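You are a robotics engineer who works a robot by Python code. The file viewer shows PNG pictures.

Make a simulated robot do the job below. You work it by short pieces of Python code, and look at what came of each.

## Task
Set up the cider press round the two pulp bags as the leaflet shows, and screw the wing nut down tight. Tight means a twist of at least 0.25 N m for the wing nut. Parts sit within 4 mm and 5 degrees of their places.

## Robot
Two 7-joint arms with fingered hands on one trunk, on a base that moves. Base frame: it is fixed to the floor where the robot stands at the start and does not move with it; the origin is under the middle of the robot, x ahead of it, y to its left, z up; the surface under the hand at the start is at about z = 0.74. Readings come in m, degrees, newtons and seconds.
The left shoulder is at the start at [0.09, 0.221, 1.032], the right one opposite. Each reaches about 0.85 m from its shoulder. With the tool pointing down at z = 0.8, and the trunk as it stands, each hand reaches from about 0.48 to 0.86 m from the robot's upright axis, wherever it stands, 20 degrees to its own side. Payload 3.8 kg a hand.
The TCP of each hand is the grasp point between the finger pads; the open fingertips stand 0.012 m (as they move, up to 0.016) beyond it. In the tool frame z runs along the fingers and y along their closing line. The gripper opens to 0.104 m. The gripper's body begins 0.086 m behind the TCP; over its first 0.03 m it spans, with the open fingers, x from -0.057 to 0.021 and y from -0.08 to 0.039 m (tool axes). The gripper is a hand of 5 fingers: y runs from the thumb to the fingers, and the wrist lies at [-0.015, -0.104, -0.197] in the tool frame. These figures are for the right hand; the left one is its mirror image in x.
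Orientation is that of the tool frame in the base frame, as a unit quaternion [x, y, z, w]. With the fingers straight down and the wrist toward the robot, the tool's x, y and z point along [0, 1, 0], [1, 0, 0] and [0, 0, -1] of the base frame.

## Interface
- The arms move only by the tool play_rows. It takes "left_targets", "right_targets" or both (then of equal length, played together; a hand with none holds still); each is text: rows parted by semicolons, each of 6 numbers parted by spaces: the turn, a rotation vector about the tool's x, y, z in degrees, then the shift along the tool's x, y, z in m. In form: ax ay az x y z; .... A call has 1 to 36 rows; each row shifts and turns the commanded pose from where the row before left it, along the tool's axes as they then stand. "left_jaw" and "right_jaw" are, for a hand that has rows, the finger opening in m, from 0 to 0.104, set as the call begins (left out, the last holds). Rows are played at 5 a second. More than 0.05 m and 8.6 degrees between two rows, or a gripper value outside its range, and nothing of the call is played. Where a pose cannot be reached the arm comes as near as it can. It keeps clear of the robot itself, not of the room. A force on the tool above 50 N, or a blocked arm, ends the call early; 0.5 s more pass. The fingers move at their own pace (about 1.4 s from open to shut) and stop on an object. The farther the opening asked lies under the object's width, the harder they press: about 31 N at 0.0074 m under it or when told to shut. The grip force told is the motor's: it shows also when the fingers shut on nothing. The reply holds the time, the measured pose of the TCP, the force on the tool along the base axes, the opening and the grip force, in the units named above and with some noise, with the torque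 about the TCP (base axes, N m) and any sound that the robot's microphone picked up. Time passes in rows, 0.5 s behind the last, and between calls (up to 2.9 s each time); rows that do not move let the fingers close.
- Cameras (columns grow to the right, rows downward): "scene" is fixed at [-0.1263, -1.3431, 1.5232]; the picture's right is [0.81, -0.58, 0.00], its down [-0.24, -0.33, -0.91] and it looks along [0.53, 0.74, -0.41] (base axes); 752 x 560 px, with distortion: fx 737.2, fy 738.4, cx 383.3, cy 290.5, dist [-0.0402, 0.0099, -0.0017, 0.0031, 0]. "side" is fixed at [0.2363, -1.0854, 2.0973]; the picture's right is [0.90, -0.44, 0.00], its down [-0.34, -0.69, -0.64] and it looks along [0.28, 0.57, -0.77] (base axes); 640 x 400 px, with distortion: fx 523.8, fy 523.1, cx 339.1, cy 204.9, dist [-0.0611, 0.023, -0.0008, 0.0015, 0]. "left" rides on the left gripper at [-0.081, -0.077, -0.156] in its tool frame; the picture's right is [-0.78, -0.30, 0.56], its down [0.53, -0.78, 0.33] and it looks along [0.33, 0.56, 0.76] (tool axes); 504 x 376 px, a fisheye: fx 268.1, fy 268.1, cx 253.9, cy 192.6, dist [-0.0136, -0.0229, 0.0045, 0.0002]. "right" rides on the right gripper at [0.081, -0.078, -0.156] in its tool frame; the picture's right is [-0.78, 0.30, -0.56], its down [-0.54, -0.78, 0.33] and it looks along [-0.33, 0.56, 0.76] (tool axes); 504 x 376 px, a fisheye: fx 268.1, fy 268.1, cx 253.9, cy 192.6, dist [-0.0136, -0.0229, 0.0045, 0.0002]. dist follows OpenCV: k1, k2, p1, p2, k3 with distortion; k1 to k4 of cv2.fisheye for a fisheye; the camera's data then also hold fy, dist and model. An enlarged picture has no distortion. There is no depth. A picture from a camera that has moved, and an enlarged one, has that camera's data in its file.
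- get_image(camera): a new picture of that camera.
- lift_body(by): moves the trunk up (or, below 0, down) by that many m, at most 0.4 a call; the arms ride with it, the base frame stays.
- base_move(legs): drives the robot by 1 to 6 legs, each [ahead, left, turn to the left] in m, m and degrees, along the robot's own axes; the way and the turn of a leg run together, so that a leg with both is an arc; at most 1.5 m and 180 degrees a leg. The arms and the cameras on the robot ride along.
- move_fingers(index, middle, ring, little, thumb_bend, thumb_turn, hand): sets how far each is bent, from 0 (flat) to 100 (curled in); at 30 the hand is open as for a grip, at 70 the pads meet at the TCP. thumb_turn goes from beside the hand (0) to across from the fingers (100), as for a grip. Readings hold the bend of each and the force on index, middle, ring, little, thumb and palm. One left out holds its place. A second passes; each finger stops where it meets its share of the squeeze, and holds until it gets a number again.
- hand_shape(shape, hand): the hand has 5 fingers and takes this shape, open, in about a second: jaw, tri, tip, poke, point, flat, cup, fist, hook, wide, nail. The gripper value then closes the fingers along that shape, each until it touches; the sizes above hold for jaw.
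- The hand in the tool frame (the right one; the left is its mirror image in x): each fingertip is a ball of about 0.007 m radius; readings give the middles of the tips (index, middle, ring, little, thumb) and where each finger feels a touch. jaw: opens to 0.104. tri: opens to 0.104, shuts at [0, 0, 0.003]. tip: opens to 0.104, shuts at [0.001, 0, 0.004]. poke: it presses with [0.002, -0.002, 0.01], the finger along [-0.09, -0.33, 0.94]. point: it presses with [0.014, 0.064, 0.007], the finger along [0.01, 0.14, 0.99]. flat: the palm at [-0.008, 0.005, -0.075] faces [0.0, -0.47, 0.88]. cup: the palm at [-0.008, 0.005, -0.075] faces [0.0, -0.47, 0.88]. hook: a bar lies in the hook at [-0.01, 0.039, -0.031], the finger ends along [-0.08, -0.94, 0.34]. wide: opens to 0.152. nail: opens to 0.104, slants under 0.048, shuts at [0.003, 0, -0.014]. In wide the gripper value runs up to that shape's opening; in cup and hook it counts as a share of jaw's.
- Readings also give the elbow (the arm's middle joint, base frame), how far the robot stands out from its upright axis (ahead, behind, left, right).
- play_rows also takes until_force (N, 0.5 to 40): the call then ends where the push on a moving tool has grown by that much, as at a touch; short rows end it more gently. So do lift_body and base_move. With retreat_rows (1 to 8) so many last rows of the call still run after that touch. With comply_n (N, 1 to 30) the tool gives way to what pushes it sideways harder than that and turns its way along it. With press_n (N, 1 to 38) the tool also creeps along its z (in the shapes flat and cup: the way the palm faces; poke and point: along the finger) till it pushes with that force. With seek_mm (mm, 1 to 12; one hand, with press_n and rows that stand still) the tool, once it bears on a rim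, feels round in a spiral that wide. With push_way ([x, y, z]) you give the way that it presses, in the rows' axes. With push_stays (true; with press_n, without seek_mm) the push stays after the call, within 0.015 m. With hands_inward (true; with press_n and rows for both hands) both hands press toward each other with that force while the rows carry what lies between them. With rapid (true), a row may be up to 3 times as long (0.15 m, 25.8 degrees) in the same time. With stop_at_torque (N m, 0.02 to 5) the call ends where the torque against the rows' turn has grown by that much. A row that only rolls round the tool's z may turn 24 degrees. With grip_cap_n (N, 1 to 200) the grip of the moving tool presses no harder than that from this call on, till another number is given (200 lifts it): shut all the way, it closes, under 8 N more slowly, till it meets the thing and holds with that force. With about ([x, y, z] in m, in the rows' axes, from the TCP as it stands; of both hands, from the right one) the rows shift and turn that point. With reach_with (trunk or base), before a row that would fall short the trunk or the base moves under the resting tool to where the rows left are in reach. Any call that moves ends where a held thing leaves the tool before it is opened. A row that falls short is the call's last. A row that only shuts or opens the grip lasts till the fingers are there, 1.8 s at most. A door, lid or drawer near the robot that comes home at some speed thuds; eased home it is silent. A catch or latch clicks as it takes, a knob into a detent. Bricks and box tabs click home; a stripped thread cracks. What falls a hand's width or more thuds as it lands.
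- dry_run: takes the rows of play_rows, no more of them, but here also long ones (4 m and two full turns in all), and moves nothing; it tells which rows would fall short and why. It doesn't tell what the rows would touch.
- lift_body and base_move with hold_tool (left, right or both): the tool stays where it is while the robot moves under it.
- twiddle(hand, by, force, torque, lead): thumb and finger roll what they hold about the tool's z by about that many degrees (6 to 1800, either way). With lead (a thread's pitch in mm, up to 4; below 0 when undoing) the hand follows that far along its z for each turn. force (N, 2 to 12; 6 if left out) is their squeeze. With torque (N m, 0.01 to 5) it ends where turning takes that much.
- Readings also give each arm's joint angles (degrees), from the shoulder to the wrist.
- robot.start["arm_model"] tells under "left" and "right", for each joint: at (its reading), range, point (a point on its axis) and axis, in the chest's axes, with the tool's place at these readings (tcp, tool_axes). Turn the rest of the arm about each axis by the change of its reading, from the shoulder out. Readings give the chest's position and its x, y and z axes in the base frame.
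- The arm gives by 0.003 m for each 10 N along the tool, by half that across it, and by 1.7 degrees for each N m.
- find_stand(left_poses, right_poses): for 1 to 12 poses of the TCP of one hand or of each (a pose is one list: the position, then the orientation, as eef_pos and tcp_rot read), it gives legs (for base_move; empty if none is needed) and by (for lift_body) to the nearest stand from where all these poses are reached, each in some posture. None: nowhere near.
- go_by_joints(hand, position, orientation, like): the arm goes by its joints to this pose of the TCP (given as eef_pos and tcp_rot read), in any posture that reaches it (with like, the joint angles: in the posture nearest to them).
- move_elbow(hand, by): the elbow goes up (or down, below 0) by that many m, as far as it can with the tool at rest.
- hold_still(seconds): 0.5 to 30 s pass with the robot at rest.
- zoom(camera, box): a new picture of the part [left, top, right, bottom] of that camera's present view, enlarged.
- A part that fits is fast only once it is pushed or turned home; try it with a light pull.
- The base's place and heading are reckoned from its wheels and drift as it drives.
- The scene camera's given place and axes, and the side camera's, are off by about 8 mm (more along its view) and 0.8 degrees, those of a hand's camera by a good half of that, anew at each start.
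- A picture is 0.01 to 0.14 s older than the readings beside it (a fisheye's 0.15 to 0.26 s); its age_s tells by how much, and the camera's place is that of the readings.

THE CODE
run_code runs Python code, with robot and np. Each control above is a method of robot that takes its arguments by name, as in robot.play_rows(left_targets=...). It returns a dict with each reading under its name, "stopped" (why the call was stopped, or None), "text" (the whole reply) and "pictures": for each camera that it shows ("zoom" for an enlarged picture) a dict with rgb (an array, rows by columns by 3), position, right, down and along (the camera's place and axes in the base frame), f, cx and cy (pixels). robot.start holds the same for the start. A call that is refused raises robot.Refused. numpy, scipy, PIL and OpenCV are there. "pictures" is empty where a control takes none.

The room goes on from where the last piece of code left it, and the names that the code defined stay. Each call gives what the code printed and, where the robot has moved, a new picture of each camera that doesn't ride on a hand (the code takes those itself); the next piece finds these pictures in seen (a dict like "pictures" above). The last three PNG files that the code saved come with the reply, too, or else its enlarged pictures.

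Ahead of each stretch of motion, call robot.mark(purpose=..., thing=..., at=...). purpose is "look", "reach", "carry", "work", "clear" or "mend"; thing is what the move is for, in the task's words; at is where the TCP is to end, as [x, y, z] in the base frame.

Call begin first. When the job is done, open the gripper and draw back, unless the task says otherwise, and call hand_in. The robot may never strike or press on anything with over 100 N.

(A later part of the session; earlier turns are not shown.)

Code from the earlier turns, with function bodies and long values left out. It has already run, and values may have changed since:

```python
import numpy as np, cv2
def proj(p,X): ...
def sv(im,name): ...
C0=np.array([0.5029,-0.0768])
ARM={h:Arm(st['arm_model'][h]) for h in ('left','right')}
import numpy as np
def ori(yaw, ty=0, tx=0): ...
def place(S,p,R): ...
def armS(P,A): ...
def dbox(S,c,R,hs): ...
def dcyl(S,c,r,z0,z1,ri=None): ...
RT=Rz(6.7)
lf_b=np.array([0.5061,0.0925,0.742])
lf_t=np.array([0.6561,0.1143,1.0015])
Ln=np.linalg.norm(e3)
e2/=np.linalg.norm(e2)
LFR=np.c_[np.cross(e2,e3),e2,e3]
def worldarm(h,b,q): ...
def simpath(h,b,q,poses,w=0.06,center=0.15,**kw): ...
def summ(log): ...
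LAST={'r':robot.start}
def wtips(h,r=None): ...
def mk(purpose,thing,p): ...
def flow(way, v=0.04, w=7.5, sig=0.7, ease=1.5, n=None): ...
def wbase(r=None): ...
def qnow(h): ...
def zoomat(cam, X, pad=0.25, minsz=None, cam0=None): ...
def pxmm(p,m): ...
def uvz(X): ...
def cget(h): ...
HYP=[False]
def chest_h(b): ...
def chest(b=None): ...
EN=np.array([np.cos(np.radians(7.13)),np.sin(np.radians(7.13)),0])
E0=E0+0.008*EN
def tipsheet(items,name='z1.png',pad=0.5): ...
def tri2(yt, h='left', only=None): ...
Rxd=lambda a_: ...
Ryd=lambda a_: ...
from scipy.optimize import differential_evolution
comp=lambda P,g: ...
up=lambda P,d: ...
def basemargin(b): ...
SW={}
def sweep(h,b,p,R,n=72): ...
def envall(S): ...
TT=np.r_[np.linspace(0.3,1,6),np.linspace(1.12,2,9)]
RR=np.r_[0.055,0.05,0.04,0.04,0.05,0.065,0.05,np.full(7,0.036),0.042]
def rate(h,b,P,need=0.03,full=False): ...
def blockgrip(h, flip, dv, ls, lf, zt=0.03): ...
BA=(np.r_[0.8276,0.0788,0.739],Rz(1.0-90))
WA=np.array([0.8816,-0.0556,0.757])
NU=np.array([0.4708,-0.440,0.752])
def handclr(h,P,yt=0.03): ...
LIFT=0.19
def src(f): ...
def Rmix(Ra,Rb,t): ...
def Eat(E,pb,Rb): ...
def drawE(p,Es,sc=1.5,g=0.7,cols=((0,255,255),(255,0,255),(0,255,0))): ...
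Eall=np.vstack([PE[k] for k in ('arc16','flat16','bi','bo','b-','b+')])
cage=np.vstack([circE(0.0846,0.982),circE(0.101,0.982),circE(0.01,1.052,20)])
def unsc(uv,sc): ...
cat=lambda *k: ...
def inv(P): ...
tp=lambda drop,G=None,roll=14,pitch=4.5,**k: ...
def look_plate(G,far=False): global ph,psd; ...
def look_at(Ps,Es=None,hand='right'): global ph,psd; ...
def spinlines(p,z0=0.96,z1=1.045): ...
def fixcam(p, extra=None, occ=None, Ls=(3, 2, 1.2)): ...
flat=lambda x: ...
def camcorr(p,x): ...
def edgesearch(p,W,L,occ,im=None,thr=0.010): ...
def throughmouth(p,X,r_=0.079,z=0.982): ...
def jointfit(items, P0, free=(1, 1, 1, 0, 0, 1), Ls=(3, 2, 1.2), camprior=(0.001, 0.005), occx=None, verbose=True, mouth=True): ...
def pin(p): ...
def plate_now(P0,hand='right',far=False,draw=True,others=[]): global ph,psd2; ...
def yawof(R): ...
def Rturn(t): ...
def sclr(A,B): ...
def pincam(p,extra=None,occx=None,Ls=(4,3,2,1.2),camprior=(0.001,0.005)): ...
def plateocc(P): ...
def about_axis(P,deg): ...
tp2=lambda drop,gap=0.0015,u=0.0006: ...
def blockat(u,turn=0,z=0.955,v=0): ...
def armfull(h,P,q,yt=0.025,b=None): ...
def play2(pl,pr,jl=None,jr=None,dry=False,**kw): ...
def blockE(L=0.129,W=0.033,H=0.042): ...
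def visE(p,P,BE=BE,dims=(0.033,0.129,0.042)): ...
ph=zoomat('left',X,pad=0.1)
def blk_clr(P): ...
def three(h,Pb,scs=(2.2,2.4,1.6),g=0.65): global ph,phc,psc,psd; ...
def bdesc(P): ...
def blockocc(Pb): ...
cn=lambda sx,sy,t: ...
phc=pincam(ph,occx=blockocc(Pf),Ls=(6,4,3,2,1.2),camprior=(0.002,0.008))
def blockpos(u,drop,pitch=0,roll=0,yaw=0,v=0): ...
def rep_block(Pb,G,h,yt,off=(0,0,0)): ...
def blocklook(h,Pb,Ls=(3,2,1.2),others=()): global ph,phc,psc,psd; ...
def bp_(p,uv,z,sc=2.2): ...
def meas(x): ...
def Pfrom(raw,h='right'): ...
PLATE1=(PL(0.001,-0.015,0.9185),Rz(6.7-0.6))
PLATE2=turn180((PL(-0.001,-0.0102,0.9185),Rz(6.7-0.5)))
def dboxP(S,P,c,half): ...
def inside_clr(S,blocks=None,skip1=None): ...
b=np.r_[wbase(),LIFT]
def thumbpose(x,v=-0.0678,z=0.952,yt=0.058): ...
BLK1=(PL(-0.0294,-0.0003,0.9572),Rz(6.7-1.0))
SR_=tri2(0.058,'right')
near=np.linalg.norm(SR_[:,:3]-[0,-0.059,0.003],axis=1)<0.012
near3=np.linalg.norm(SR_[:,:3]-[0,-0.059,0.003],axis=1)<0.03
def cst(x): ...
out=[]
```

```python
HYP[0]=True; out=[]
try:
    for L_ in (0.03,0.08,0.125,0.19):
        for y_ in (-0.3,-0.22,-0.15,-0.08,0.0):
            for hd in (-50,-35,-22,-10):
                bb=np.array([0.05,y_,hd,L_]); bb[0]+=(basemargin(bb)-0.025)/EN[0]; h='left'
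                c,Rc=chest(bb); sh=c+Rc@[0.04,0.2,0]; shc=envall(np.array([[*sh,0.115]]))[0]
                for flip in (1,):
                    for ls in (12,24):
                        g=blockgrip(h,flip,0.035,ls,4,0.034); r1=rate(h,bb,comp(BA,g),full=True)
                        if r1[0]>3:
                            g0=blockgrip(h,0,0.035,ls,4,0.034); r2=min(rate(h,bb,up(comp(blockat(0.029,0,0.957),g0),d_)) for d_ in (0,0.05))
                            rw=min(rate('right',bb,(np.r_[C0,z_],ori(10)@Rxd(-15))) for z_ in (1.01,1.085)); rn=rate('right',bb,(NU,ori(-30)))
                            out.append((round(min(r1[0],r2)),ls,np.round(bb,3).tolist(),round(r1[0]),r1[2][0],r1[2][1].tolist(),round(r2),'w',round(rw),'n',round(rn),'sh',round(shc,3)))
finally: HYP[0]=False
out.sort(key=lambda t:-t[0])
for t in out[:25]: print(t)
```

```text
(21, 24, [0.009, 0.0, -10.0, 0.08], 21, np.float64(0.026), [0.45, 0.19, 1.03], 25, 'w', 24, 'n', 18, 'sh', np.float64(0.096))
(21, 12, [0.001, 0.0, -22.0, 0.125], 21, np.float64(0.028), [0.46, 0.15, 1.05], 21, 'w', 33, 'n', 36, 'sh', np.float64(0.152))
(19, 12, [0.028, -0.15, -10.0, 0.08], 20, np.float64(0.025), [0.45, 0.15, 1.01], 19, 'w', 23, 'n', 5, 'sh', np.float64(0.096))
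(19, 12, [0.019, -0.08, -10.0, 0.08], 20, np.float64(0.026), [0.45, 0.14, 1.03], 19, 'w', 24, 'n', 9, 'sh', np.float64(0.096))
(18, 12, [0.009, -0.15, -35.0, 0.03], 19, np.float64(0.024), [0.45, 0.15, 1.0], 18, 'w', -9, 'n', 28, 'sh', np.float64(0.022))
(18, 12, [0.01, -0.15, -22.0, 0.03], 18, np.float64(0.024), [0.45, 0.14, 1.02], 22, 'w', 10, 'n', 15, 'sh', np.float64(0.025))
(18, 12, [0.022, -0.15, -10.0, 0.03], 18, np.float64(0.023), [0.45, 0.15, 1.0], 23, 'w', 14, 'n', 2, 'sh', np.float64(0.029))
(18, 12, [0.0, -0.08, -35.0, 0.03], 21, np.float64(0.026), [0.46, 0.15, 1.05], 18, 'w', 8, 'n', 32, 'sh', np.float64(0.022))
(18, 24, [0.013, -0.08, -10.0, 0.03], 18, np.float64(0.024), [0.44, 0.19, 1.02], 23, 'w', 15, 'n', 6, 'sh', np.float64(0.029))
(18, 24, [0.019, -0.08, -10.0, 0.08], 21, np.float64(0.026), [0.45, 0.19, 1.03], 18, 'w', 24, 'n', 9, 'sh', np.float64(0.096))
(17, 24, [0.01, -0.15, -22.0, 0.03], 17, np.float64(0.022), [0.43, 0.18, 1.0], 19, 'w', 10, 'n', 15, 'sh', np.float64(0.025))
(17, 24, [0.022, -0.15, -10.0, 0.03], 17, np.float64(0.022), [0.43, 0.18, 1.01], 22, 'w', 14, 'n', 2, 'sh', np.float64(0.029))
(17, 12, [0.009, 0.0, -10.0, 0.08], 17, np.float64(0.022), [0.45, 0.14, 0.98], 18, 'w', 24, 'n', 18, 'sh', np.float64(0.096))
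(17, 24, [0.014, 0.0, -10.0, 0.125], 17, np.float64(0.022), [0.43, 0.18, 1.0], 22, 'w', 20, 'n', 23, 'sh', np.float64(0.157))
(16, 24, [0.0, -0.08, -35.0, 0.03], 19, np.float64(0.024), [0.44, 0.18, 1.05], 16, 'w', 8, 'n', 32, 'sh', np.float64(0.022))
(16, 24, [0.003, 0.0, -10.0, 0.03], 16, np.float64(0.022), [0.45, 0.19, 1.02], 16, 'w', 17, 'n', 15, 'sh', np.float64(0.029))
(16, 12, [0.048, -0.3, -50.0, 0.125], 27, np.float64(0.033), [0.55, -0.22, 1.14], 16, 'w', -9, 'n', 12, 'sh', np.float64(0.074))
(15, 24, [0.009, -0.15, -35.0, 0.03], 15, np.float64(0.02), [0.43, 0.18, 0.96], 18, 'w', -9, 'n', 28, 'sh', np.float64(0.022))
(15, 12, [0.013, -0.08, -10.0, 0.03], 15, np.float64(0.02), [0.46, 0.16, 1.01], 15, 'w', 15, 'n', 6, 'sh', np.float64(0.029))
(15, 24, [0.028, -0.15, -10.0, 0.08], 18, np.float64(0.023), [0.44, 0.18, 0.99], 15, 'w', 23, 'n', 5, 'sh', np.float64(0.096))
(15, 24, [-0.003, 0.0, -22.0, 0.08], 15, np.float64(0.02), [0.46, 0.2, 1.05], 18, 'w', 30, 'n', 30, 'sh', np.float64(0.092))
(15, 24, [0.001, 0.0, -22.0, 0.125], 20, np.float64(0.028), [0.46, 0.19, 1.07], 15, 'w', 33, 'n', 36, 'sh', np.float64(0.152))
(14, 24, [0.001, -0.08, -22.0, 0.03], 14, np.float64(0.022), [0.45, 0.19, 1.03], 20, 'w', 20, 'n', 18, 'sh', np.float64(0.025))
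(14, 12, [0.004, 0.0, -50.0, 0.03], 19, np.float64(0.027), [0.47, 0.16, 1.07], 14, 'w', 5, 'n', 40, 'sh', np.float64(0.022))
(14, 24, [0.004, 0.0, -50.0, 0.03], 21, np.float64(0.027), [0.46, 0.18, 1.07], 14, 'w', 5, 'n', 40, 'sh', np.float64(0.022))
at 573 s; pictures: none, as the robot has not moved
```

```python
out=[]
for dv in (-0.02,-0.03,-0.038,-0.045):
    for ls in (-10,-20,-30,-38):
        for lf in (-5,3,10):
            zt=0.036-0.009*abs(np.sin(np.radians(ls)))
            g=blockgrip('right',0,dv,ls,lf,zt); Q=comp(blockat(0.029,0,0.957),g); Sg=tri2(0.0255,'right'); c_=inside_clr(place(Sg,*Q))
            Sp=tri2(0.0235,'right','parts'); own=dboxP(place(np.vstack([Sp[k] for k in ('ring','little','palm')]),*Q),blockat(0.029,0,0.957),[0,0,0.021],np.array([0.0165,0.0645,0.021])).min()
            c_['own']=own; k_=min(c_,key=c_.get); out.append((c_[k_],dv,ls,lf,k_,zt))
out.sort(key=lambda t:-t[0])
HYP[0]=True
try:
    for t in out[:14]:
        _,dv,ls,lf,k_,zt=t; o=[]
        fl=[f_ for f_ in (0,1) if abs(yawof(comp(BA,blockgrip('right',f_,dv,ls,lf,zt))[1])-90)<45][0]; P=comp(BA,blockgrip('right',fl,dv,ls,lf,zt))
        for bb in ([0.0496,-0.2993,28,0.125],[0.0496,-0.2993,28,0.07],[0.075,-0.36,45,0.125],[0.075,-0.36,45,0.07]):
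            rr=rate('right',np.array(bb),P,full=True); o.append((round(rr[0]),None if rr[2] is None else float(rr[2][0])))
        print(round(t[0]*1e3,1),t[1:5],o,'hand',round(handclr('right',P),3))
    print(basemargin(np.array([0.075,-0.36,45,0.125])),basemargin(np.array([0.0496,-0.2993,28,0.07])))
finally: HYP[0]=False
```

```text
5.8 (-0.03, -10, 10, 'blk0') [(-9, None), (-9, None), (-9, None), (-9, None)] hand 0.023
5.0 (-0.038, -10, 10, 'stave') [(-9, None), (-9, None), (-9, None), (-9, None)] hand 0.023
4.7 (-0.03, -20, 10, 'blk0') [(-9, None), (-9, None), (-9, None), (-4, 0.001)] hand 0.023
4.6 (-0.02, -20, 10, 'spin') [(-9, None), (-9, None), (-9, None), (-18, -0.013)] hand 0.023
3.7 (-0.02, -30, 10, 'blk0') [(-9, None), (-9, None), (-9, None), (2, 0.007)] hand 0.021
3.7 (-0.02, -10, 10, 'spin') [(-9, None), (-9, None), (-9, None), (-9, None)] hand 0.023
3.6 (-0.03, -30, 10, 'blk0') [(-9, None), (-9, None), (-36, -0.031), (1, 0.006)] hand 0.021
3.4 (-0.038, -20, 10, 'stave') [(-9, None), (-9, None), (-9, None), (0, 0.005)] hand 0.023
2.5 (-0.038, -10, 3, 'blk0') [(-9, None), (-9, None), (-9, None), (11, 0.016)] hand 0.022
2.4 (-0.045, -10, 3, 'blk0') [(-9, None), (-9, None), (-9, None), (20, 0.025)] hand 0.022
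2.4 (-0.02, -38, 10, 'blk0') [(-9, None), (-64, -0.059), (-29, -0.024), (-4, 0.001)] hand 0.009
2.2 (-0.03, -38, 10, 'blk0') [(-9, None), (-52, -0.047), (-29, -0.024), (-8, -0.003)] hand 0.006
2.0 (-0.03, -10, 3, 'spin') [(-9, None), (-9, None), (-9, None), (-9, None)] hand 0.022
1.6 (-0.045, -10, 10, 'hoop') [(-9, None), (-9, None), (-9, None), (-9, None)] hand 0.023
-0.006351755041103911 0.0158454754332118
at 573 s; pictures: none, as the robot has not moved
```

```python
HYP[0]=True; out=[]
try:
    for L_ in (0.08,0.125,0.17,0.22):
        for y_ in (-0.45,-0.39,-0.33,-0.27,-0.2):
            for hd in (-85,-72,-60,-48,-36):
                bb=np.array([0.05,y_,hd,L_]); bb[0]+=(basemargin(bb)-0.03)/EN[0]; h='left'
                c,Rc=chest(bb); sh=c+Rc@[0.04,0.2,0]; shc=envall(np.array([[*sh,0.115]]))[0]
                for ls in (10,22):
                    g=blockgrip(h,1,0.035,ls,4,0.034); r1=rate(h,bb,comp(BA,g),full=True)
                    if r1[0]>10:
                        g0=blockgrip(h,0,0.035,ls,4,0.034); r2=min(rate(h,bb,up(comp(blockat(0.029,0,0.957),g0),d_)) for d_ in (0,0.05))
                        rW=max((rate(h,bb,(WA,ori(yw)@Rxd(-10))),yw) for yw in (-30,0,30,60)); rw=max((min(rate(h,bb,(np.r_[C0,z_],ori(yw)@Rxd(-10))) for z_ in (1.01,1.085)),yw) for yw in (-60,-30,0,30)); rn=max((rate(h,bb,(NU,ori(yw))),yw) for yw in (-130,-40,50))
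                        out.append((round(min(r1[0],r2)),ls,np.round(bb,3).tolist(),round(r1[0]),float(r1[2][0]),r1[2][1].tolist(),'place',round(r2),'W',round(rW[0]),rW[1],'w',round(rw[0]),rw[1],'N',round(rn[0]),rn[1],'sh',round(float(shc),3)))
finally: HYP[0]=False
out.sort(key=lambda t:-t[0])
for t in out[:20]: print(t)
print(np.degrees(ARM['left'].rng).round().tolist(), RR, TT)
```

```text
(20, 10, [0.055, -0.39, -48.0, 0.17], 30, 0.035, [0.52, -0.17, 1.16], 'place', 20, 'W', 52, 60, 'w', 12, -30, 'N', 14, -130, 'sh', 0.135)
(20, 10, [0.067, -0.45, -48.0, 0.22], 20, 0.025, [0.51, -0.18, 1.14], 'place', 20, 'W', 47, 30, 'w', 13, -30, 'N', 19, -130, 'sh', 0.189)
(19, 10, [0.048, -0.39, -36.0, 0.17], 22, 0.027, [0.49, -0.13, 1.15], 'place', 19, 'W', 41, 60, 'w', 14, -30, 'N', 23, -130, 'sh', 0.132)
(18, 10, [0.059, -0.39, -48.0, 0.22], 33, 0.038, [0.51, -0.13, 1.18], 'place', 18, 'W', 48, 60, 'w', 15, -30, 'N', 22, -130, 'sh', 0.157)
(17, 10, [0.043, -0.39, -36.0, 0.125], 17, 0.022, [0.51, -0.18, 1.13], 'place', 18, 'W', 41, 60, 'w', 13, -30, 'N', 17, -130, 'sh', 0.118)
(17, 10, [0.044, -0.33, -48.0, 0.125], 26, 0.031, [0.55, -0.23, 1.13], 'place', 17, 'W', 44, 60, 'w', 7, -30, 'N', 14, -130, 'sh', 0.092)
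(16, 10, [0.035, -0.33, -36.0, 0.125], 19, 0.024, [0.47, -0.07, 1.15], 'place', 16, 'W', 34, 60, 'w', 16, -60, 'N', 18, 50, 'sh', 0.092)
(16, 10, [0.063, -0.45, -48.0, 0.17], 21, 0.026, [0.55, -0.24, 1.1], 'place', 16, 'W', 54, 30, 'w', 13, 0, 'N', 11, -130, 'sh', 0.172)
(16, 10, [0.075, -0.39, -60.0, 0.22], 43, 0.048, [0.55, -0.2, 1.17], 'place', 16, 'W', 57, 60, 'w', 13, -30, 'N', 14, -130, 'sh', 0.163)
(16, 22, [0.067, -0.33, -60.0, 0.22], 23, 0.028, [0.55, -0.16, 1.21], 'place', 16, 'W', 52, 60, 'w', 10, -30, 'N', 18, -130, 'sh', 0.132)
(15, 10, [0.054, -0.27, -60.0, 0.125], 34, 0.039, [0.57, -0.26, 1.11], 'place', 15, 'W', 49, 30, 'w', 6, -60, 'N', 11, 50, 'sh', 0.068)
(15, 10, [0.064, -0.33, -60.0, 0.17], 38, 0.043, [0.59, -0.27, 1.1], 'place', 15, 'W', 53, 60, 'w', 8, -30, 'N', 10, -130, 'sh', 0.11)
(15, 10, [0.053, -0.39, -36.0, 0.22], 16, 0.023, [0.52, -0.2, 1.13], 'place', 15, 'W', 31, 60, 'w', 14, -60, 'N', 19, 50, 'sh', 0.158)
(15, 22, [0.052, -0.33, -48.0, 0.22], 18, 0.023, [0.52, -0.13, 1.21], 'place', 15, 'W', 46, 60, 'w', 13, -60, 'N', 22, -130, 'sh', 0.132)
(14, 22, [0.057, -0.27, -60.0, 0.17], 21, 0.026, [0.54, -0.15, 1.21], 'place', 14, 'W', 47, 60, 'w', 8, -60, 'N', 16, -130, 'sh', 0.081)
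(13, 10, [0.024, -0.27, -36.0, 0.08], 13, 0.018, [0.49, -0.15, 1.13], 'place', 14, 'W', 28, 60, 'w', 18, -60, 'N', 20, 50, 'sh', 0.065)
(13, 10, [0.044, -0.2, -60.0, 0.08], 17, 0.022, [0.57, -0.29, 0.99], 'place', 13, 'W', 43, 30, 'w', 3, -60, 'N', 12, -130, 'sh', 0.037)
(13, 10, [0.055, -0.45, -36.0, 0.17], 13, 0.018, [0.51, -0.19, 1.12], 'place', 22, 'W', 47, 30, 'w', 12, -30, 'N', 18, -130, 'sh', 0.162)
(13, 10, [0.048, -0.33, -48.0, 0.17], 31, 0.037, [0.5, -0.09, 1.18], 'place', 13, 'W', 44, 60, 'w', 9, -60, 'N', 19, -130, 'sh', 0.105)
(13, 10, [0.082, -0.27, -72.0, 0.17], 47, 0.054, [0.61, -0.28, 1.11], 'place', 13, 'W', 49, 60, 'w', 6, -60, 'N', 7, -130, 'sh', 0.087)
[[-66.0, 170.0], [-23.0, 147.0], [-147.0, 147.0], [2.0, 144.0], [-164.0, 164.0], [-115.0, 115.0], [-172.0, 172.0]] [0.055 0.05  0.04  0.04  0.05  0.065 0.05  0.036 0.036 0.036 0.036 0.036 0.036 0.036 0.042] [0.3  0.44 0.58 0.72 0.86 1.   1.12 1.23 1.34 1.45 1.56 1.67 1.78 1.89 2.  ]
at 573 s; pictures: none, as the robot has not moved
```

```python
def parts_env(S):
    return dict(spin=dcyl(S,C0,0.01,0.8,1.052).min(),cage=dcyl(S,C0,0.107,0.8,0.983).min(),blk=dboxP(S,BLK1,[0,0,0.021],np.array([0.0165,0.0645,0.021])).min(),leaf=dbox(S,(lf_b+lf_t)/2+0.2*e2,LFR,np.array([0.004,0.2,Ln/2])).min())
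def profile(h,bb,P,n=36):
    Q,m,El=sweep(h,bb,*P,n=n); rows=[]
    for q,m_,e in zip(Q,m,El):
        D=parts_env(armS(*worldarm(h,bb,q))); k_=min(D,key=D.get); rows.append((np.round(e,2).tolist(),round(m_),k_,round(D[k_]*1e3),np.round(np.degrees(q)).astype(int).tolist()))
    return rows
HYP[0]=True
try:
    for bb,ls,lf in (([0.001,0.0,-22,0.125],12,4),([0.019,-0.08,-10,0.08],12,4),([0.075,-0.39,-60,0.22],10,4)):
        print(bb)
        for r_ in profile('left',np.array(bb),comp(BA,blockgrip('left',1,0.035,ls,lf,0.034))):
            if r_[3]>-15: print('  ',r_)
finally: HYP[0]=False
print(lf_b,lf_t,e2); print(armS(*worldarm('left',np.r_[wbase(),LIFT],qnow('left'))).round(3))
```

```text
, -46])
   ([0.42, 0.03, 1.06], 9, 'cage', 6, [117, -11, 138, 42, 9, 67, -68])
   ([0.42, 0.02, 1.05], 9, 'cage', -8, [114, -14, 128, 42, 20, 68, -71])
   ([0.43, 0.09, 0.92], 12, 'cage', -9, [79, 5, -2, 42, -32, -103, 105])
   ([0.43, 0.11, 0.92], 10, 'cage', 4, [79, 9, -11, 42, -22, -105, 108])
   ([0.44, 0.12, 0.93], 9, 'cage', 17, [80, 12, -20, 42, -12, -106, 111])
   ([0.44, 0.13, 0.94], 9, 'leaf', 11, [82, 16, -30, 42, -1, -106, 115])
   ([0.45, 0.14, 0.94], 9, 'leaf', 6, [84, 19, -40, 42, 9, -106, 118])
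   ([0.45, 0.15, 0.95], 10, 'leaf', 3, [87, 22, -50, 42, 19, -105, 122])
   ([0.45, 0.16, 0.97], 12, 'leaf', 1, [90, 24, -61, 42, 30, -103, 125])
   ([0.46, 0.16, 0.98], 13, 'leaf', 1, [94, 25, -72, 42, 40, -102, 128])
   ([0.46, 0.16, 0.99], 16, 'leaf', 4, [98, 26, -83, 42, 49, -99, 130])
   ([0.46, 0.16, 1.01], 19, 'leaf', 7, [102, 26, -94, 42, 59, -96, 132])
   ([0.46, 0.16, 1.02], 22, 'leaf', 10, [106, 26, -105, 42, 69, -93, 134])
   ([0.46, 0.16, 1.04], 25, 'leaf', 16, [110, 24, -116, 42, 78, -90, 135])
   ([0.46, 0.15, 1.05], 21, 'leaf', 22, [114, 22, -126, 42, 88, -87, 135])
   ([0.46, 0.14, 1.06], 10, 'leaf', 29, [117, 20, -137, 42, 97, -83, 135])
   ([0.46, 0.13, 1.07], 0, 'leaf', 37, [119, 17, -147, 42, 106, -80, 134])
   ([0.42, 0.02, 1.05], 4, 'cage', -8, [114, -14, 128, 42, -160, -68, 109])
[0.019, -0.08, -10, 0.08]
   ([0.44, 0.09, 0.87], 3, 'cage', -10, [85, 5, -17, 52, 161, 111, -80])
   ([0.45, 0.15, 0.91], 4, 'leaf', -7, [96, 20, -55, 52, -156, 111, -62])
   ([0.46, 0.15, 0.93], 7, 'leaf', -6, [101, 22, -65, 52, -146, 108, -58])
   ([0.46, 0.16, 0.95], 9, 'leaf', -5, [105, 24, -76, 52, -135, 106, -55])
   ([0.46, 0.16, 0.97], 12, 'leaf', -1, [110, 25, -87, 52, -126, 103, -52])
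   ([0.46, 0.16, 0.99], 16, 'leaf', 4, [115, 24, -98, 52, -116, 99, -50])
   ([0.46, 0.16, 1.01], 20, 'leaf', 10, [120, 23, -109, 52, -107, 95, -48])
   ([0.46, 0.15, 1.02], 24, 'leaf', 17, [125, 21, -119, 52, -98, 91, -48])
   ([0.45, 0.14, 1.04], 17, 'leaf', 26, [129, 19, -130, 52, -89, 87, -47])
   ([0.45, 0.13, 1.05], 7, 'leaf', 35, [132, 16, -140, 52, -79, 83, -48])
   ([0.44, 0.09, 0.87], 4, 'cage', -10, [85, 5, -17, 52, -19, -111, 100])
   ([0.44, 0.11, 0.88], 3, 'leaf', 5, [87, 10, -26, 52, -8, -112, 105])
   ([0.45, 0.12, 0.89], 3, 'leaf', -1, [89, 14, -35, 52, 3, -112, 109])
   ([0.45, 0.14, 0.9], 3, 'leaf', -4, [93, 17, -45, 52, 13, -112, 114])
   ([0.45, 0.15, 0.91], 4, 'leaf', -7, [96, 20, -55, 52, 24, -111, 118])
   ([0.46, 0.15, 0.93], 7, 'leaf', -6, [101, 22, -65, 52, 34, -108, 122])
   ([0.46, 0.16, 0.95], 9, 'leaf', -5, [105, 24, -76, 52, 45, -106, 125])
   ([0.46, 0.16, 0.97], 12, 'leaf', -1, [110, 25, -87, 52, 54, -103, 128])
   ([0.46, 0.16, 0.99], 16, 'leaf', 4, [115, 24, -98, 52, 64, -99, 130])
   ([0.46, 0.16, 1.01], 20, 'leaf', 10, [120, 23, -109, 52, 73, -95, 132])
   ([0.46, 0.15, 1.02], 24, 'leaf', 17, [125, 21, -119, 52, 82, -91, 132])
   ([0.45, 0.14, 1.04], 17, 'leaf', 25, [129, 19, -130, 52, 91, -87, 133])
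   ([0.45, 0.13, 1.05], 7, 'leaf', 35, [132, 16, -140, 52, 101, -83, 132])
[0.075, -0.39, -60, 0.22]
   ([0.55, -0.2, 1.17], 1, 'cage', 68, [169, 77, 92, 58, -18, 23, -97])
   ([0.56, -0.21, 1.16], 22, 'cage', 69, [148, 76, 104, 58, 1, 23, -108])
   ([0.57, -0.23, 1.15], 33, 'cage', 69, [129, 74, 114, 58, 21, 24, -119])
   ([0.58, -0.25, 1.14], 27, 'cage', 68, [113, 72, 120, 58, 38, 26, -129])
   ([0.58, -0.26, 1.12], 23, 'cage', 65, [100, 69, 124, 58, 53, 29, -136])
   ([0.58, -0.27, 1.1], 21, 'cage', 62, [89, 66, 126, 58, 66, 33, -140])
   ([0.58, -0.28, 1.08], 21, 'cage', 58, [79, 63, 126, 58, 77, 37, -143])
   ([0.58, -0.28, 1.06], 22, 'cage', 52, [70, 61, 125, 58, 87, 42, -144])
   ([0.57, -0.28, 1.04], 24, 'cage', 45, [62, 58, 123, 58, 95, 46, -143])
   ([0.56, -0.28, 1.02], 26, 'cage', 38, [54, 55, 121, 58, 104, 51, -142])
   ([0.55, -0.28, 1.0], 28, 'cage', 30, [47, 52, 119, 58, 112, 55, -141])
   ([0.54, -0.27, 0.99], 31, 'cage', 20, [40, 50, 116, 58, 119, 59, -138])
   ([0.53, -0.26, 0.97], 35, 'cage', 6, [33, 48, 112, 58, 127, 63, -136])
   ([0.52, -0.25, 0.96], 30, 'cage', -9, [26, 46, 109, 58, 134, 67, -132])
   ([0.55, -0.2, 1.17], 1, 'cage', 68, [169, 77, 92, 58, 162, -23, 83])
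   ([0.57, -0.23, 1.15], 5, 'cage', 69, [129, 74, 114, 58, -159, -24, 61])
   ([0.58, -0.25, 1.14], 22, 'cage', 68, [113, 72, 120, 58, -142, -26, 51])
   ([0.58, -0.26, 1.12], 23, 'cage', 65, [100, 69, 124, 58, -127, -29, 44])
   ([0.58, -0.27, 1.1], 21, 'cage', 62, [89, 66, 126, 58, -114, -33, 40])
   ([0.58, -0.28, 1.08], 21, 'cage', 58, [79, 63, 126, 58, -103, -37, 37])
   ([0.58, -0.28, 1.06], 22, 'cage', 52, [70, 61, 125, 58, -93, -42, 36])
   ([0.57, -0.28, 1.04], 24, 'cage', 45, [62, 58, 123, 58, -85, -46, 37])
   ([0.56, -0.28, 1.02], 26, 'cage', 38, [54, 55, 121, 58, -76, -51, 38])
   ([0.55, -0.28, 1.0], 28, 'cage', 30, [47, 52, 119, 58, -68, -55, 39])
   ([0.54, -0.27, 0.99], 31, 'cage', 20, [40, 50, 116, 58, -61, -59, 42])
   ([0.53, -0.26, 0.97], 35, 'cage', 6, [33, 48, 112, 58, -53, -63, 44])
   ([0.52, -0.25, 0.96], 38, 'cage', -9, [26, 46, 109, 58, -46, -67, 48])
   ([0.45, -0.08, 1.1], 23, 'spin', -10, [108, 124, -122, 58, -118, 59, -76])
   ([0.46, -0.08, 1.12], 23, 'spin', 4, [100, 122, -124, 58, -110, 55, -73])
   ([0.47, -0.09, 1.14], 22, 'spin', 17, [92, 119, -125, 58, -102, 50, -72])
   ([0.48, -0.1, 1.15], 21, 'spin', 29, [83, 116, -126, 58, -94, 46, -71])
   ([0.49, -0.11, 1.16], 22, 'spin', 42, [73, 113, -125, 58, -85, 41, -71])
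   ([0.51, -0.13, 1.17], 24, 'spin', 55, [61, 110, -123, 58, -75, 37, -72])
   ([0.52, -0.14, 1.18], 28, 'cage', 60, [47, 107, -119, 58, -64, 33, -75])
   ([0.53, -0.16, 1.18], 36, 'cage', 64, [31, 105, -111, 58, -51, 29, -80])
   ([0.54, -0.18, 1.18], 43, 'cage', 67, [11, 104, -101, 58, -36, 26, -87])
   ([0.55, -0.2, 1.17], 44, 'cage', 68, [-11, 103, -88, 58, -18, 23, -97])
   ([0.56, -0.21, 1.16], 34, 'cage', 69, [-32, 104, -76, 58, 1, 23, -108])
   ([0.57, -0.23, 1.15], 15, 'cage', 69, [-51, 106, -66, 58, 21, 24, -119])
   ([0.45, -0.08, 1.1], 23, 'spin', -10, [108, 124, -122, 58, 62, -59, 104])
   ([0.46, -0.08, 1.12], 23, 'spin', 4, [100, 122, -124, 58, 70, -55, 107])
   ([0.47, -0.09, 1.14], 22, 'spin', 17, [92, 119, -125, 58, 78, -50, 108])
   ([0.48, -0.1, 1.15], 21, 'spin', 29, [83, 116, -126, 58, 86, -46, 109])
   ([0.49, -0.11, 1.16], 22, 'spin', 42, [73, 113, -125, 58, 95, -41, 109])
   ([0.51, -0.13, 1.17], 24, 'spin', 55, [61, 110, -123, 58, 105, -37, 108])
   ([0.52, -0.14, 1.18], 28, 'cage', 60, [47, 107, -119, 58, 116, -33, 105])
   ([0.53, -0.16, 1.18], 35, 'cage', 64, [31, 105, -111, 58, 129, -29, 100])
   ([0.54, -0.18, 1.18], 20, 'cage', 67, [11, 104, -101, 58, 144, -26, 93])
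   ([0.55, -0.2, 1.17], 2, 'cage', 68, [-11, 103, -88, 58, 162, -23, 83])
   ([0.57, -0.23, 1.15], 5, 'cage', 69, [-51, 106, -66, 58, -159, -24, 61])
[0.5061 0.0925 0.742 ] [0.6561 0.1143 1.0015] [-0.1236  0.9923 -0.0119]
[[ 0.005 -0.074  1.111  0.06 ]
 [ 0.021 -0.034  1.101  0.057]
 [ 0.036  0.006  1.09   0.055]
 [ 0.036  0.006  1.09   0.045]
 [ 0.047  0.026  1.086  0.044]
 [ 0.058  0.045  1.082  0.043]
 [ 0.069  0.065  1.078  0.042]
 [ 0.08   0.085  1.074  0.041]
 [ 0.09   0.105  1.069  0.039]
 [ 0.101  0.124  1.065  0.038]
 [ 0.112  0.144  1.061  0.037]
 [ 0.123  0.164  1.057  0.036]
 [ 0.134  0.184  1.053  0.035]
 [ 0.127  0.192  1.075  0.06 ]
 [ 0.141  0.175  1.03   0.06 ]
 [ 0.134  0.184  1.053  0.04 ]
 [ 0.158  0.175  1.063  0.04 ]
 [ 0.181  0.166  1.073  0.04 ]
 [ 0.205  0.156  1.083  0.04 ]
 [ 0.228  0.147  1.094  0.04 ]
 [ 0.228  0.147  1.094  0.036]
 [ 0.242  0.137  1.101  0.036]
 [ 0.255  0.126  1.109  0.035]
 [ 0.268  0.116  1.117  0.034]
 [ 0.282  0.106  1.124  0.034]
 [ 0.295  0.095  1.132  0.033]
 [ 0.308  0.085  1.14   0.033]
 [ 0.321  0.074  1.148  0.032]
 [ 0.335  0.064  1.155  0.032]
 [ 0.348  0.053  1.163  0.032]
 [ 0.361  0.043  1.171  0.031]
 [ 0.375  0.033  1.178  0.03 ]
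 [ 0.388  0.022  1.186  0.03 ]
 [ 0.399  0.039  1.189  0.038]
 [ 0.377  0.006  1.183  0.038]]
at 573 s; pictures: none, as the robot has not moved
```

```python
HYP[0]=True; out=[]
try:
    for L_ in (0.07,0.125,0.19):
        for y_ in (-0.48,-0.42,-0.36,-0.30,-0.24):
            for hd in (45,56,67,78,90):
                bb=np.array([0.05,y_,hd,L_]); bb[0]+=(basemargin(bb)-0.025)/EN[0]; h='right'
                c,Rc=chest(bb); sh=c+Rc@[0.04,-0.2,0]; shc=envall(np.array([[*sh,0.115]]))[0]
                for dv,ls,lf in ((-0.038,-10,4),(-0.038,-20,4)):
                    zt=0.036-0.009*abs(np.sin(np.radians(ls)))
                    fl=[f_ for f_ in (0,1) if abs(yawof(comp(BA,blockgrip('right',f_,dv,ls,lf,zt))[1])-90)<45][0]; P=comp(BA,blockgrip('right',fl,dv,ls,lf,zt)); r1=rate(h,bb,P,full=True)
                    if r1[0]>8:
                        g0=blockgrip(h,0,dv,ls,lf,zt); r2=min(rate(h,bb,up(comp(blockat(0.029,0,0.957),g0),d_)) for d_ in (0,0.05))
                        rW=max((rate(h,bb,(WA,ori(yw)@Rxd(-10))),yw) for yw in (0,30,60)); rw=max((min(rate(h,bb,(np.r_[C0,z_],ori(yw)@Rxd(-10))) for z_ in (1.01,1.085)),yw) for yw in (0,30,60)); rn=max((rate(h,bb,(NU,ori(yw))),yw) for yw in (-130,-40,50,140))
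                        out.append((round(min(r1[0],r2)),ls,np.round(bb,3).tolist(),round(r1[0]),float(r1[2][0]),r1[2][1].tolist(),'place',round(r2),'W',round(rW[0]),rW[1],'w',round(rw[0]),rw[1],'N',round(rn[0]),rn[1],'sh',round(float(shc),3)))
finally: HYP[0]=False
out.sort(key=lambda t:-t[0])
for t in out[:16]: print(t)
```

```text
(18, -10, [0.056, -0.3, 67.0, 0.19], 35, 0.04, [0.57, -0.25, 1.08], 'place', 18, 'W', 66, 30, 'w', 2, 0, 'N', 23, 140, 'sh', 0.137)
(18, -10, [0.038, -0.24, 56.0, 0.19], 20, 0.025, [0.54, -0.22, 1.09], 'place', 18, 'W', 59, 30, 'w', 1, 0, 'N', 30, 140, 'sh', 0.141)
(16, -10, [0.081, -0.36, 78.0, 0.19], 48, 0.053, [0.6, -0.28, 1.07], 'place', 16, 'W', 67, 30, 'w', 3, 0, 'N', 17, 140, 'sh', 0.135)
(15, -10, [0.124, -0.48, 90.0, 0.19], 43, 0.06, [0.61, -0.28, 1.07], 'place', 15, 'W', 64, 30, 'w', 8, 0, 'N', 6, 140, 'sh', 0.177)
(15, -10, [0.089, -0.42, 78.0, 0.19], 35, 0.042, [0.58, -0.27, 1.07], 'place', 15, 'W', 65, 30, 'w', 10, 0, 'N', 11, 140, 'sh', 0.176)
(15, -10, [0.116, -0.42, 90.0, 0.19], 59, 0.069, [0.62, -0.29, 1.07], 'place', 15, 'W', 61, 60, 'w', 5, 0, 'N', 12, 140, 'sh', 0.134)
(14, -10, [0.063, -0.36, 67.0, 0.19], 18, 0.023, [0.54, -0.23, 1.07], 'place', 14, 'W', 60, 30, 'w', 12, 0, 'N', 16, 140, 'sh', 0.174)
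(14, -20, [0.074, -0.3, 78.0, 0.19], 37, 0.042, [0.6, -0.29, 1.09], 'place', 14, 'W', 62, 30, 'w', -9, 60, 'N', 26, 140, 'sh', 0.101)
(14, -20, [0.048, -0.24, 67.0, 0.19], 26, 0.031, [0.57, -0.27, 1.09], 'place', 14, 'W', 70, 30, 'w', -9, 60, 'N', 32, 140, 'sh', 0.107)
(13, -10, [0.032, -0.24, 56.0, 0.125], 18, 0.023, [0.56, -0.25, 1.05], 'place', 13, 'W', 70, 30, 'w', 4, 0, 'N', 26, 140, 'sh', 0.103)
(13, -10, [0.044, -0.24, 67.0, 0.125], 34, 0.041, [0.57, -0.25, 1.08], 'place', 13, 'W', 63, 60, 'w', -9, 60, 'N', 29, 140, 'sh', 0.067)
(12, -10, [0.051, -0.3, 67.0, 0.125], 35, 0.04, [0.58, -0.28, 1.04], 'place', 12, 'W', 65, 30, 'w', 5, 0, 'N', 19, 140, 'sh', 0.098)
(12, -20, [0.116, -0.42, 90.0, 0.19], 49, 0.054, [0.63, -0.31, 1.08], 'place', 12, 'W', 61, 60, 'w', 5, 0, 'N', 12, 140, 'sh', 0.134)
(12, -20, [0.081, -0.36, 78.0, 0.19], 38, 0.043, [0.6, -0.29, 1.08], 'place', 12, 'W', 67, 30, 'w', 3, 0, 'N', 17, 140, 'sh', 0.135)
(12, -20, [0.109, -0.36, 90.0, 0.19], 51, 0.056, [0.62, -0.29, 1.11], 'place', 12, 'W', 57, 60, 'w', -9, 60, 'N', 20, 140, 'sh', 0.097)
(11, -10, [0.078, -0.36, 78.0, 0.125], 50, 0.055, [0.61, -0.3, 1.02], 'place', 11, 'W', 61, 60, 'w', 6, 0, 'N', 14, 140, 'sh', 0.096)
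at 573 s; pictures: none, as the robot has not moved
```

```python
gA=blockgrip('right',0,-0.037,-12,4,0.034)
fl=[f_ for f_ in (0,1) if abs(yawof(comp(BA,blockgrip('right',f_,-0.037,-12,4,0.034))[1])-90)<45][0]; pickA=comp(BA,blockgrip('right',fl,-0.037,-12,4,0.034)); placeA=comp(blockat(0.029,0,0.957),gA)
print(fl,np.round(pickA[0],3),yawof(pickA[1]),np.round(placeA[0],3),yawof(placeA[1]),{k_:round(v_*1e3,1) for k_,v_ in inside_clr(place(tri2(0.0255,'right'),*placeA)).items()})
HYP[0]=True
try:
    for y_,hd in ((-0.30,67),(-0.33,72),(-0.36,74),(-0.36,80),(-0.40,78),(-0.42,85)):
        bb=np.array([0.05,y_,hd,0.19]); bb[0]+=(basemargin(bb)-0.03)/EN[0]
        print(np.round(bb,3),'A',[round(rate('right',np.r_[bb[:3],L_],pickA)) for L_ in (0.15,0.19,0.23,0.27)],'a',[round(min(rate('right',np.r_[bb[:3],L_],up(placeA,d_)) for d_ in (0,0.05))) for L_ in (0.15,0.19,0.23,0.27)],'W',[round(rate('right',np.r_[bb[:3],L_],(WA,ori(30)))) for L_ in (0.19,0.27,0.33)])
        for L_ in (0.27,0.35,0.44):
            b2=np.r_[bb[:3],L_]; print('    L',L_,'spindle yaws',[round(rate('right',b2,(np.r_[C0,1.07],ori(yw)))) for yw in range(-150,181,30)],'N',[round(rate('right',b2,(NU,ori(yw)))) for yw in (-132,-42,48,138)])
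    for L_ in (0.19,0.3,0.4):
        b2=np.r_[wbase(),L_]; print('B   L',L_,'spindle yaws',[round(rate('right',b2,(np.r_[C0,1.07],ori(yw)))) for yw in range(-150,181,30)],'N',[round(rate('right',b2,(NU,ori(yw)))) for yw in (-132,-42,48,138)])
finally: HYP[0]=False
```

```text
1 [0.79  0.078 0.777] 90.16705816555917 [ 0.528 -0.036  0.995] 5.867058165559166 {'spin': 5.6, 'stave': 6.0, 'hoop': 6.7, 'blk0': np.float64(2.7), 'bat2': np.float64(23.0), 'bat1': np.float64(65.2), 'top': np.float64(44.9)}
[ 0.051 -0.3   67.     0.19 ] A [32, 31, 24, -9] a [12, 16, 19, 19] W [54, -9, -9]
    L 0.27 spindle yaws [17, 10, 9, 10, 14, 10, 3, 4, 12, 24, 35, 28] N [23, 4, 18, 34]
    L 0.35 spindle yaws [21, 16, 13, 13, 18, 11, 4, 5, 13, 25, 37, 30] N [16, 13, 32, 49]
    L 0.44 spindle yaws [25, 17, 16, 15, 14, 16, 9, 10, 17, 29, 41, 36] N [60, 21, 45, 53]
[ 0.062 -0.33  72.     0.19 ] A [38, 36, 31, -9] a [12, 16, 19, 20] W [57, 27, -9]
    L 0.27 spindle yaws [18, 11, 9, 10, 14, 10, 3, 4, 11, 22, 34, 30] N [20, 3, 15, 31]
    L 0.35 spindle yaws [25, 17, 13, 13, 18, 12, 4, 4, 12, 23, 36, 34] N [28, 11, 21, 45]
    L 0.44 spindle yaws [25, 19, 15, 16, 13, 16, 9, 9, 16, 28, 40, 35] N [58, 19, 42, 55]
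[ 0.069 -0.36  74.     0.19 ] A [40, 37, 29, -9] a [11, 15, 18, 18] W [56, 23, -9]
    L 0.27 spindle yaws [18, 10, 8, 9, 13, 14, 6, 6, 13, 24, 36, 30] N [19, 2, 12, 28]
    L 0.35 spindle yaws [21, 15, 13, 12, 17, 15, 7, 7, 13, 25, 38, 32] N [15, 12, 6, 43]
    L 0.44 spindle yaws [27, 18, 16, 15, 15, 17, 12, 12, 18, 29, 42, 36] N [57, 20, 39, 53]
[ 0.08 -0.36 80.    0.19] A [48, 47, 46, 29] a [12, 15, 19, 22] W [64, 41, -9]
    L 0.27 spindle yaws [20, 12, 11, 11, 15, 9, 1, 1, 7, 18, 30, 30] N [17, 2, 14, 28]
    L 0.35 spindle yaws [28, 20, 16, 14, 18, 10, 2, 1, 8, 19, 31, 39] N [33, 18, 28, 25]
    L 0.44 spindle yaws [26, 18, 15, 14, 16, 15, 7, 6, 13, 24, 36, 39] N [54, 19, 38, 56]
[ 0.081 -0.4   78.     0.19 ] A [44, 39, 25, -9] a [10, 14, 17, 17] W [56, 23, -9]
    L 0.27 spindle yaws [18, 10, 8, 9, 12, 18, 10, 8, 14, 25, 38, 30] N [18, 2, 9, 24]
    L 0.35 spindle yaws [20, 14, 12, 12, 16, 20, 11, 9, 15, 26, 39, 31] N [16, 14, 24, 39]
    L 0.44 spindle yaws [27, 18, 16, 15, 16, 20, 16, 14, 20, 31, 44, 37] N [56, 21, 36, 52]
[ 0.099 -0.42  85.     0.19 ] A [53, 51, 40, -9] a [10, 14, 18, 20] W [62, 39, -9]
    L 0.27 spindle yaws [21, 12, 10, 10, 14, 16, 7, 5, 11, 21, 34, 32] N [15, 1, 8, 22]
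    L 0.35 spindle yaws [26, 18, 15, 13, 17, 17, 8, 6, 11, 22, 35, 40] N [23, 18, 24, 37]
    L 0.44 spindle yaws [27, 18, 14, 12, 14, 19, 13, 11, 16, 26, 39, 41] N [53, 20, 32, 56]
B   L 0.19 spindle yaws [-9, -9, -9, 11, 18, 25, 31, 36, 44, 37, 30, 10] N [17, -9, 2, 28]
B   L 0.3 spindle yaws [-9, -9, 5, 14, 24, 31, 37, 37, 46, 46, 34, 15] N [30, 23, 25, 51]
B   L 0.4 spindle yaws [-9, -9, 8, 16, 25, 32, 39, 40, 49, 53, 40, 19] N [36, 39, 46, 57]
at 573 s; pictures: none, as the robot has not moved
```

```python
xT=np.array([-14.5,-6.5,0.9,0.003]); hovT=thumbpose(xT,-0.0678,0.998); sl=cget('left'); sr=cget('right')
restL=(np.array([0.35,0.07,1.05]),ori(20))
wl=[(sl[0]+RT@[-0.0015,0.001,0.012],sl[1],0.008),(sl[0]+RT@[-0.002,0.003,0.035],sl[1],0.02),(sl[0]+RT@[-0.03,0.03,0.06],sl[1]),restL]
pl_=flow([sl]+wl,v=0.03); logl=simpath('left',wbase(),qnow('left'),pl_); print(len(pl_),summ(logl),[round(min(inside_clr(place(tri2(0.028,'left'),*P)).values())*1e3) for P in pl_])
wr=[(np.array([0.70,-0.15,1.03]),Rmix(sr[1],hovT[1],0.5)),(hovT[0]+[0.02,0,0.035],hovT[1],0.02),hovT]
pr_=flow([sr]+wr,v=0.03); logr=simpath('right',wbase(),qnow('right'),pr_); print(len(pr_),summ(logr),[round(min(inside_clr(place(SR_,*P)).values())*1e3) for P in pr_])
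dl=2; n=max(len(pl_),dl+len(pr_))
print([round(float(sclr(armfull('left',pl_[min(i,len(pl_)-1)],logl[min(i,len(pl_)-1)][4]),armfull('right',pr_[min(max(i-dl,0),len(pr_)-1)],logr[min(max(i-dl,0),len(pr_)-1)][4],0.058))),3) for i in range(n)])
d=play2(pl_,[sr]*dl+pr_,dry=True); print(d); assert 'every row' in d[0]
mk('mend','half plate',thumbpose(xT)[0])
r=play2(pl_,[sr]*dl+pr_,jr=0.104)
print(r['right_fingertips'],[np.round(uvz(t)*1e3,1) for t in wtips('right')])
tipsheet([('side','right',[4]),('scene','right',[4])],pad=3.0)
```

```text
10 err 0.000 marg 11 clear spindle 0.155 @0/10 end [ 92.  68. -53. 133.  77. -92.  53.] [3, 4, 3, 14, 29, 39, 56, 70, 91, 99]
13 err 0.000 marg 9 clear spindle 0.111 @12/13 end [ 121.   30.  -99.  102.   76. -106.  106.] [15, 30, 46, 62, 53, 44, 38, 37, 39, 40, 35, 15, 9]
[0.118, 0.117, 0.117, 0.115, 0.123, 0.138, 0.155, 0.172, 0.184, 0.175, 0.16, 0.146, 0.133, 0.123, 0.12]
['every row is in reach']
left t=576.7 stop: None p [0.3511 0.0705 1.0493] yaw 20.1 z [ 0.002 -0.006 -1.   ] F [0.2, 0.5, -0.2] M [-0.02, 0.03, -0.03] w 0.0415 g 0.1 [0.0, 0.0, 0.0, 0.0, 0.0, 0.1] q [86.1, 65.4, -46.4, 132.6, 75.5, -95.1, 52.3] 
   >> left joints allow a turn about the tool's z of: [210.0, -140.0]
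   >> right joints allow a turn about the tool's z of: [80.0, -190.0]
   >> stops so far: 2
right t=576.7 stop: None p [ 0.5684 -0.1586  0.9989] yaw -14.4 z [-0.04  -0.1   -0.994] F [-0.5, 0.7, -0.6] M [0.03, -0.01, 0.0] w 0.1039 g 0.0 [0.0, 0.0, 0.0, 0.0, 0.0, 0.0] q [135.3, 26.5, -114.8, 102.0, 86.5, -94.6, 107.9] 
   >> left joints allow a turn about the tool's z of: [210.0, -140.0]
   >> right joints allow a turn about the tool's z of: [80.0, -190.0]
   >> stops so far: 2
[[0.0089, 0.059, 0.0028], [-0.0076, 0.0583, 0.0042], [-0.025, -0.0078, -0.0549], [-0.0373, -0.0076, -0.0627], [0.0012, -0.0605, 0.0024]] [array([ 113.6, -102.1,  994.4]), array([ 107. , -117.3,  994.8]), array([  42.1, -104.1, 1056.3]), array([  38.3, -114.8, 1065.4]), array([ -0.6, -66.1, 997.3])]
side right (397, 640, 3) [[319.0, 197.0]] px/mm 2.5044655967851237
scene right (561, 752, 3) [[377.0, 283.0]] px/mm 3.5611487667178956
at 577 s; pictures: scene, side, z1.png
```

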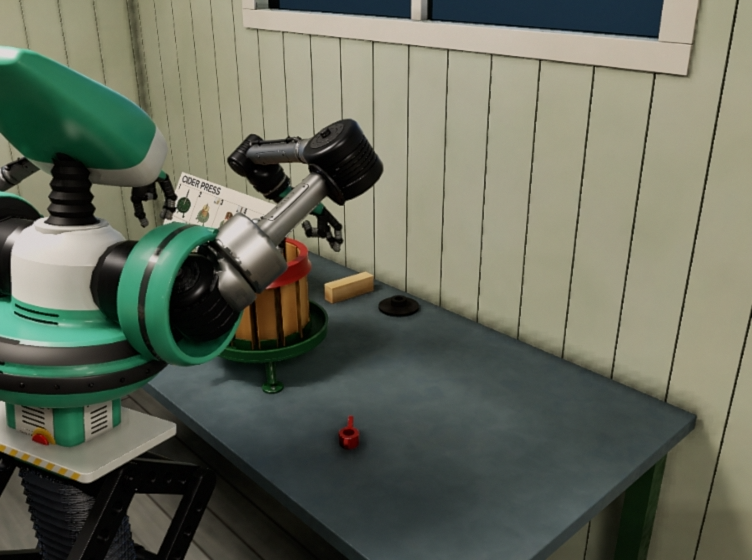

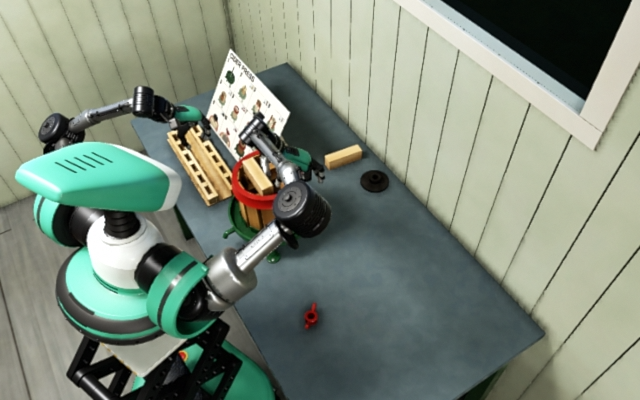

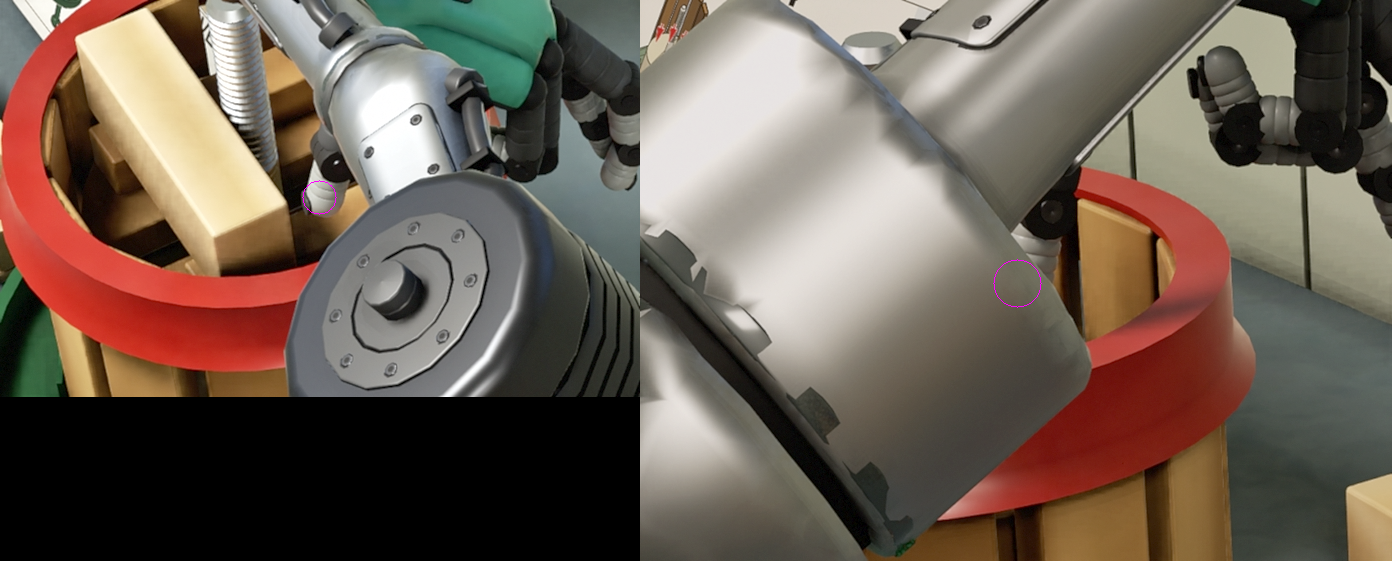

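```python
def cagelook(h,extra=(),sc=2.4,g=0.6,blocks=None,name='z0.png'):
    global ph,phc
    ph=zoomat(h,cage[:,:3],pad=0.02); oc=np.vstack([blockocc(P_) for P_ in (blocks or [BLK1])]); phc=pincam(ph,occx=oc,Ls=(6,4,3,2,1.2),camprior=(0.002,0.008))
    im=drawE(phc,[np.vstack([Eat(Eall,*PLATE1),Eat(Eall,*PLATE2)]),pin(phc),np.vstack([Eat(visE(phc,P_),*P_) for P_ in (blocks or [BLK1])])],sc=sc,g=g)
    for t,r_ in extra:
        u=proj(phc,np.array(t)[None])[0]; cv2.circle(im,(int(u[0]*sc),int(u[1]*sc)),int(r_*sc*pxmm(phc,np.array(t))),(255,255,0),1)
    sv(im,name)
tt=wtips('right')[4]; cagelook('right',[(tt,7.5),(tt-[0,0,0.046],7.5)])
print(np.round(uvz(phc['position'])*1e3,1))
psd=zoomat('side',np.array([tt,tt-[0,0,0.03]]),pad=1.5); im=drawE(psd,[cage],sc=2.2); u=proj(psd,tt[None])[0]; cv2.circle(im,(int(u[0]*2.2),int(u[1]*2.2)),int(7.3*2.2*pxmm(psd,tt)),(255,255,0),1); sv(im,'z1.png')
p_,R_=cget('right'); print(np.round(uvz(p_+R_@np.array(LAST['r']['right_fingertips'][4]))*1e3,1))
```

```text
pin 146 [-2.16  0.91  1.47 -0.16 -0.72 -0.03] med 0.20
[  17.4   32.2 1148.5]
[  2.1 -66.1 998.5]
at 577 s; pictures: z0.png, z1.png
```

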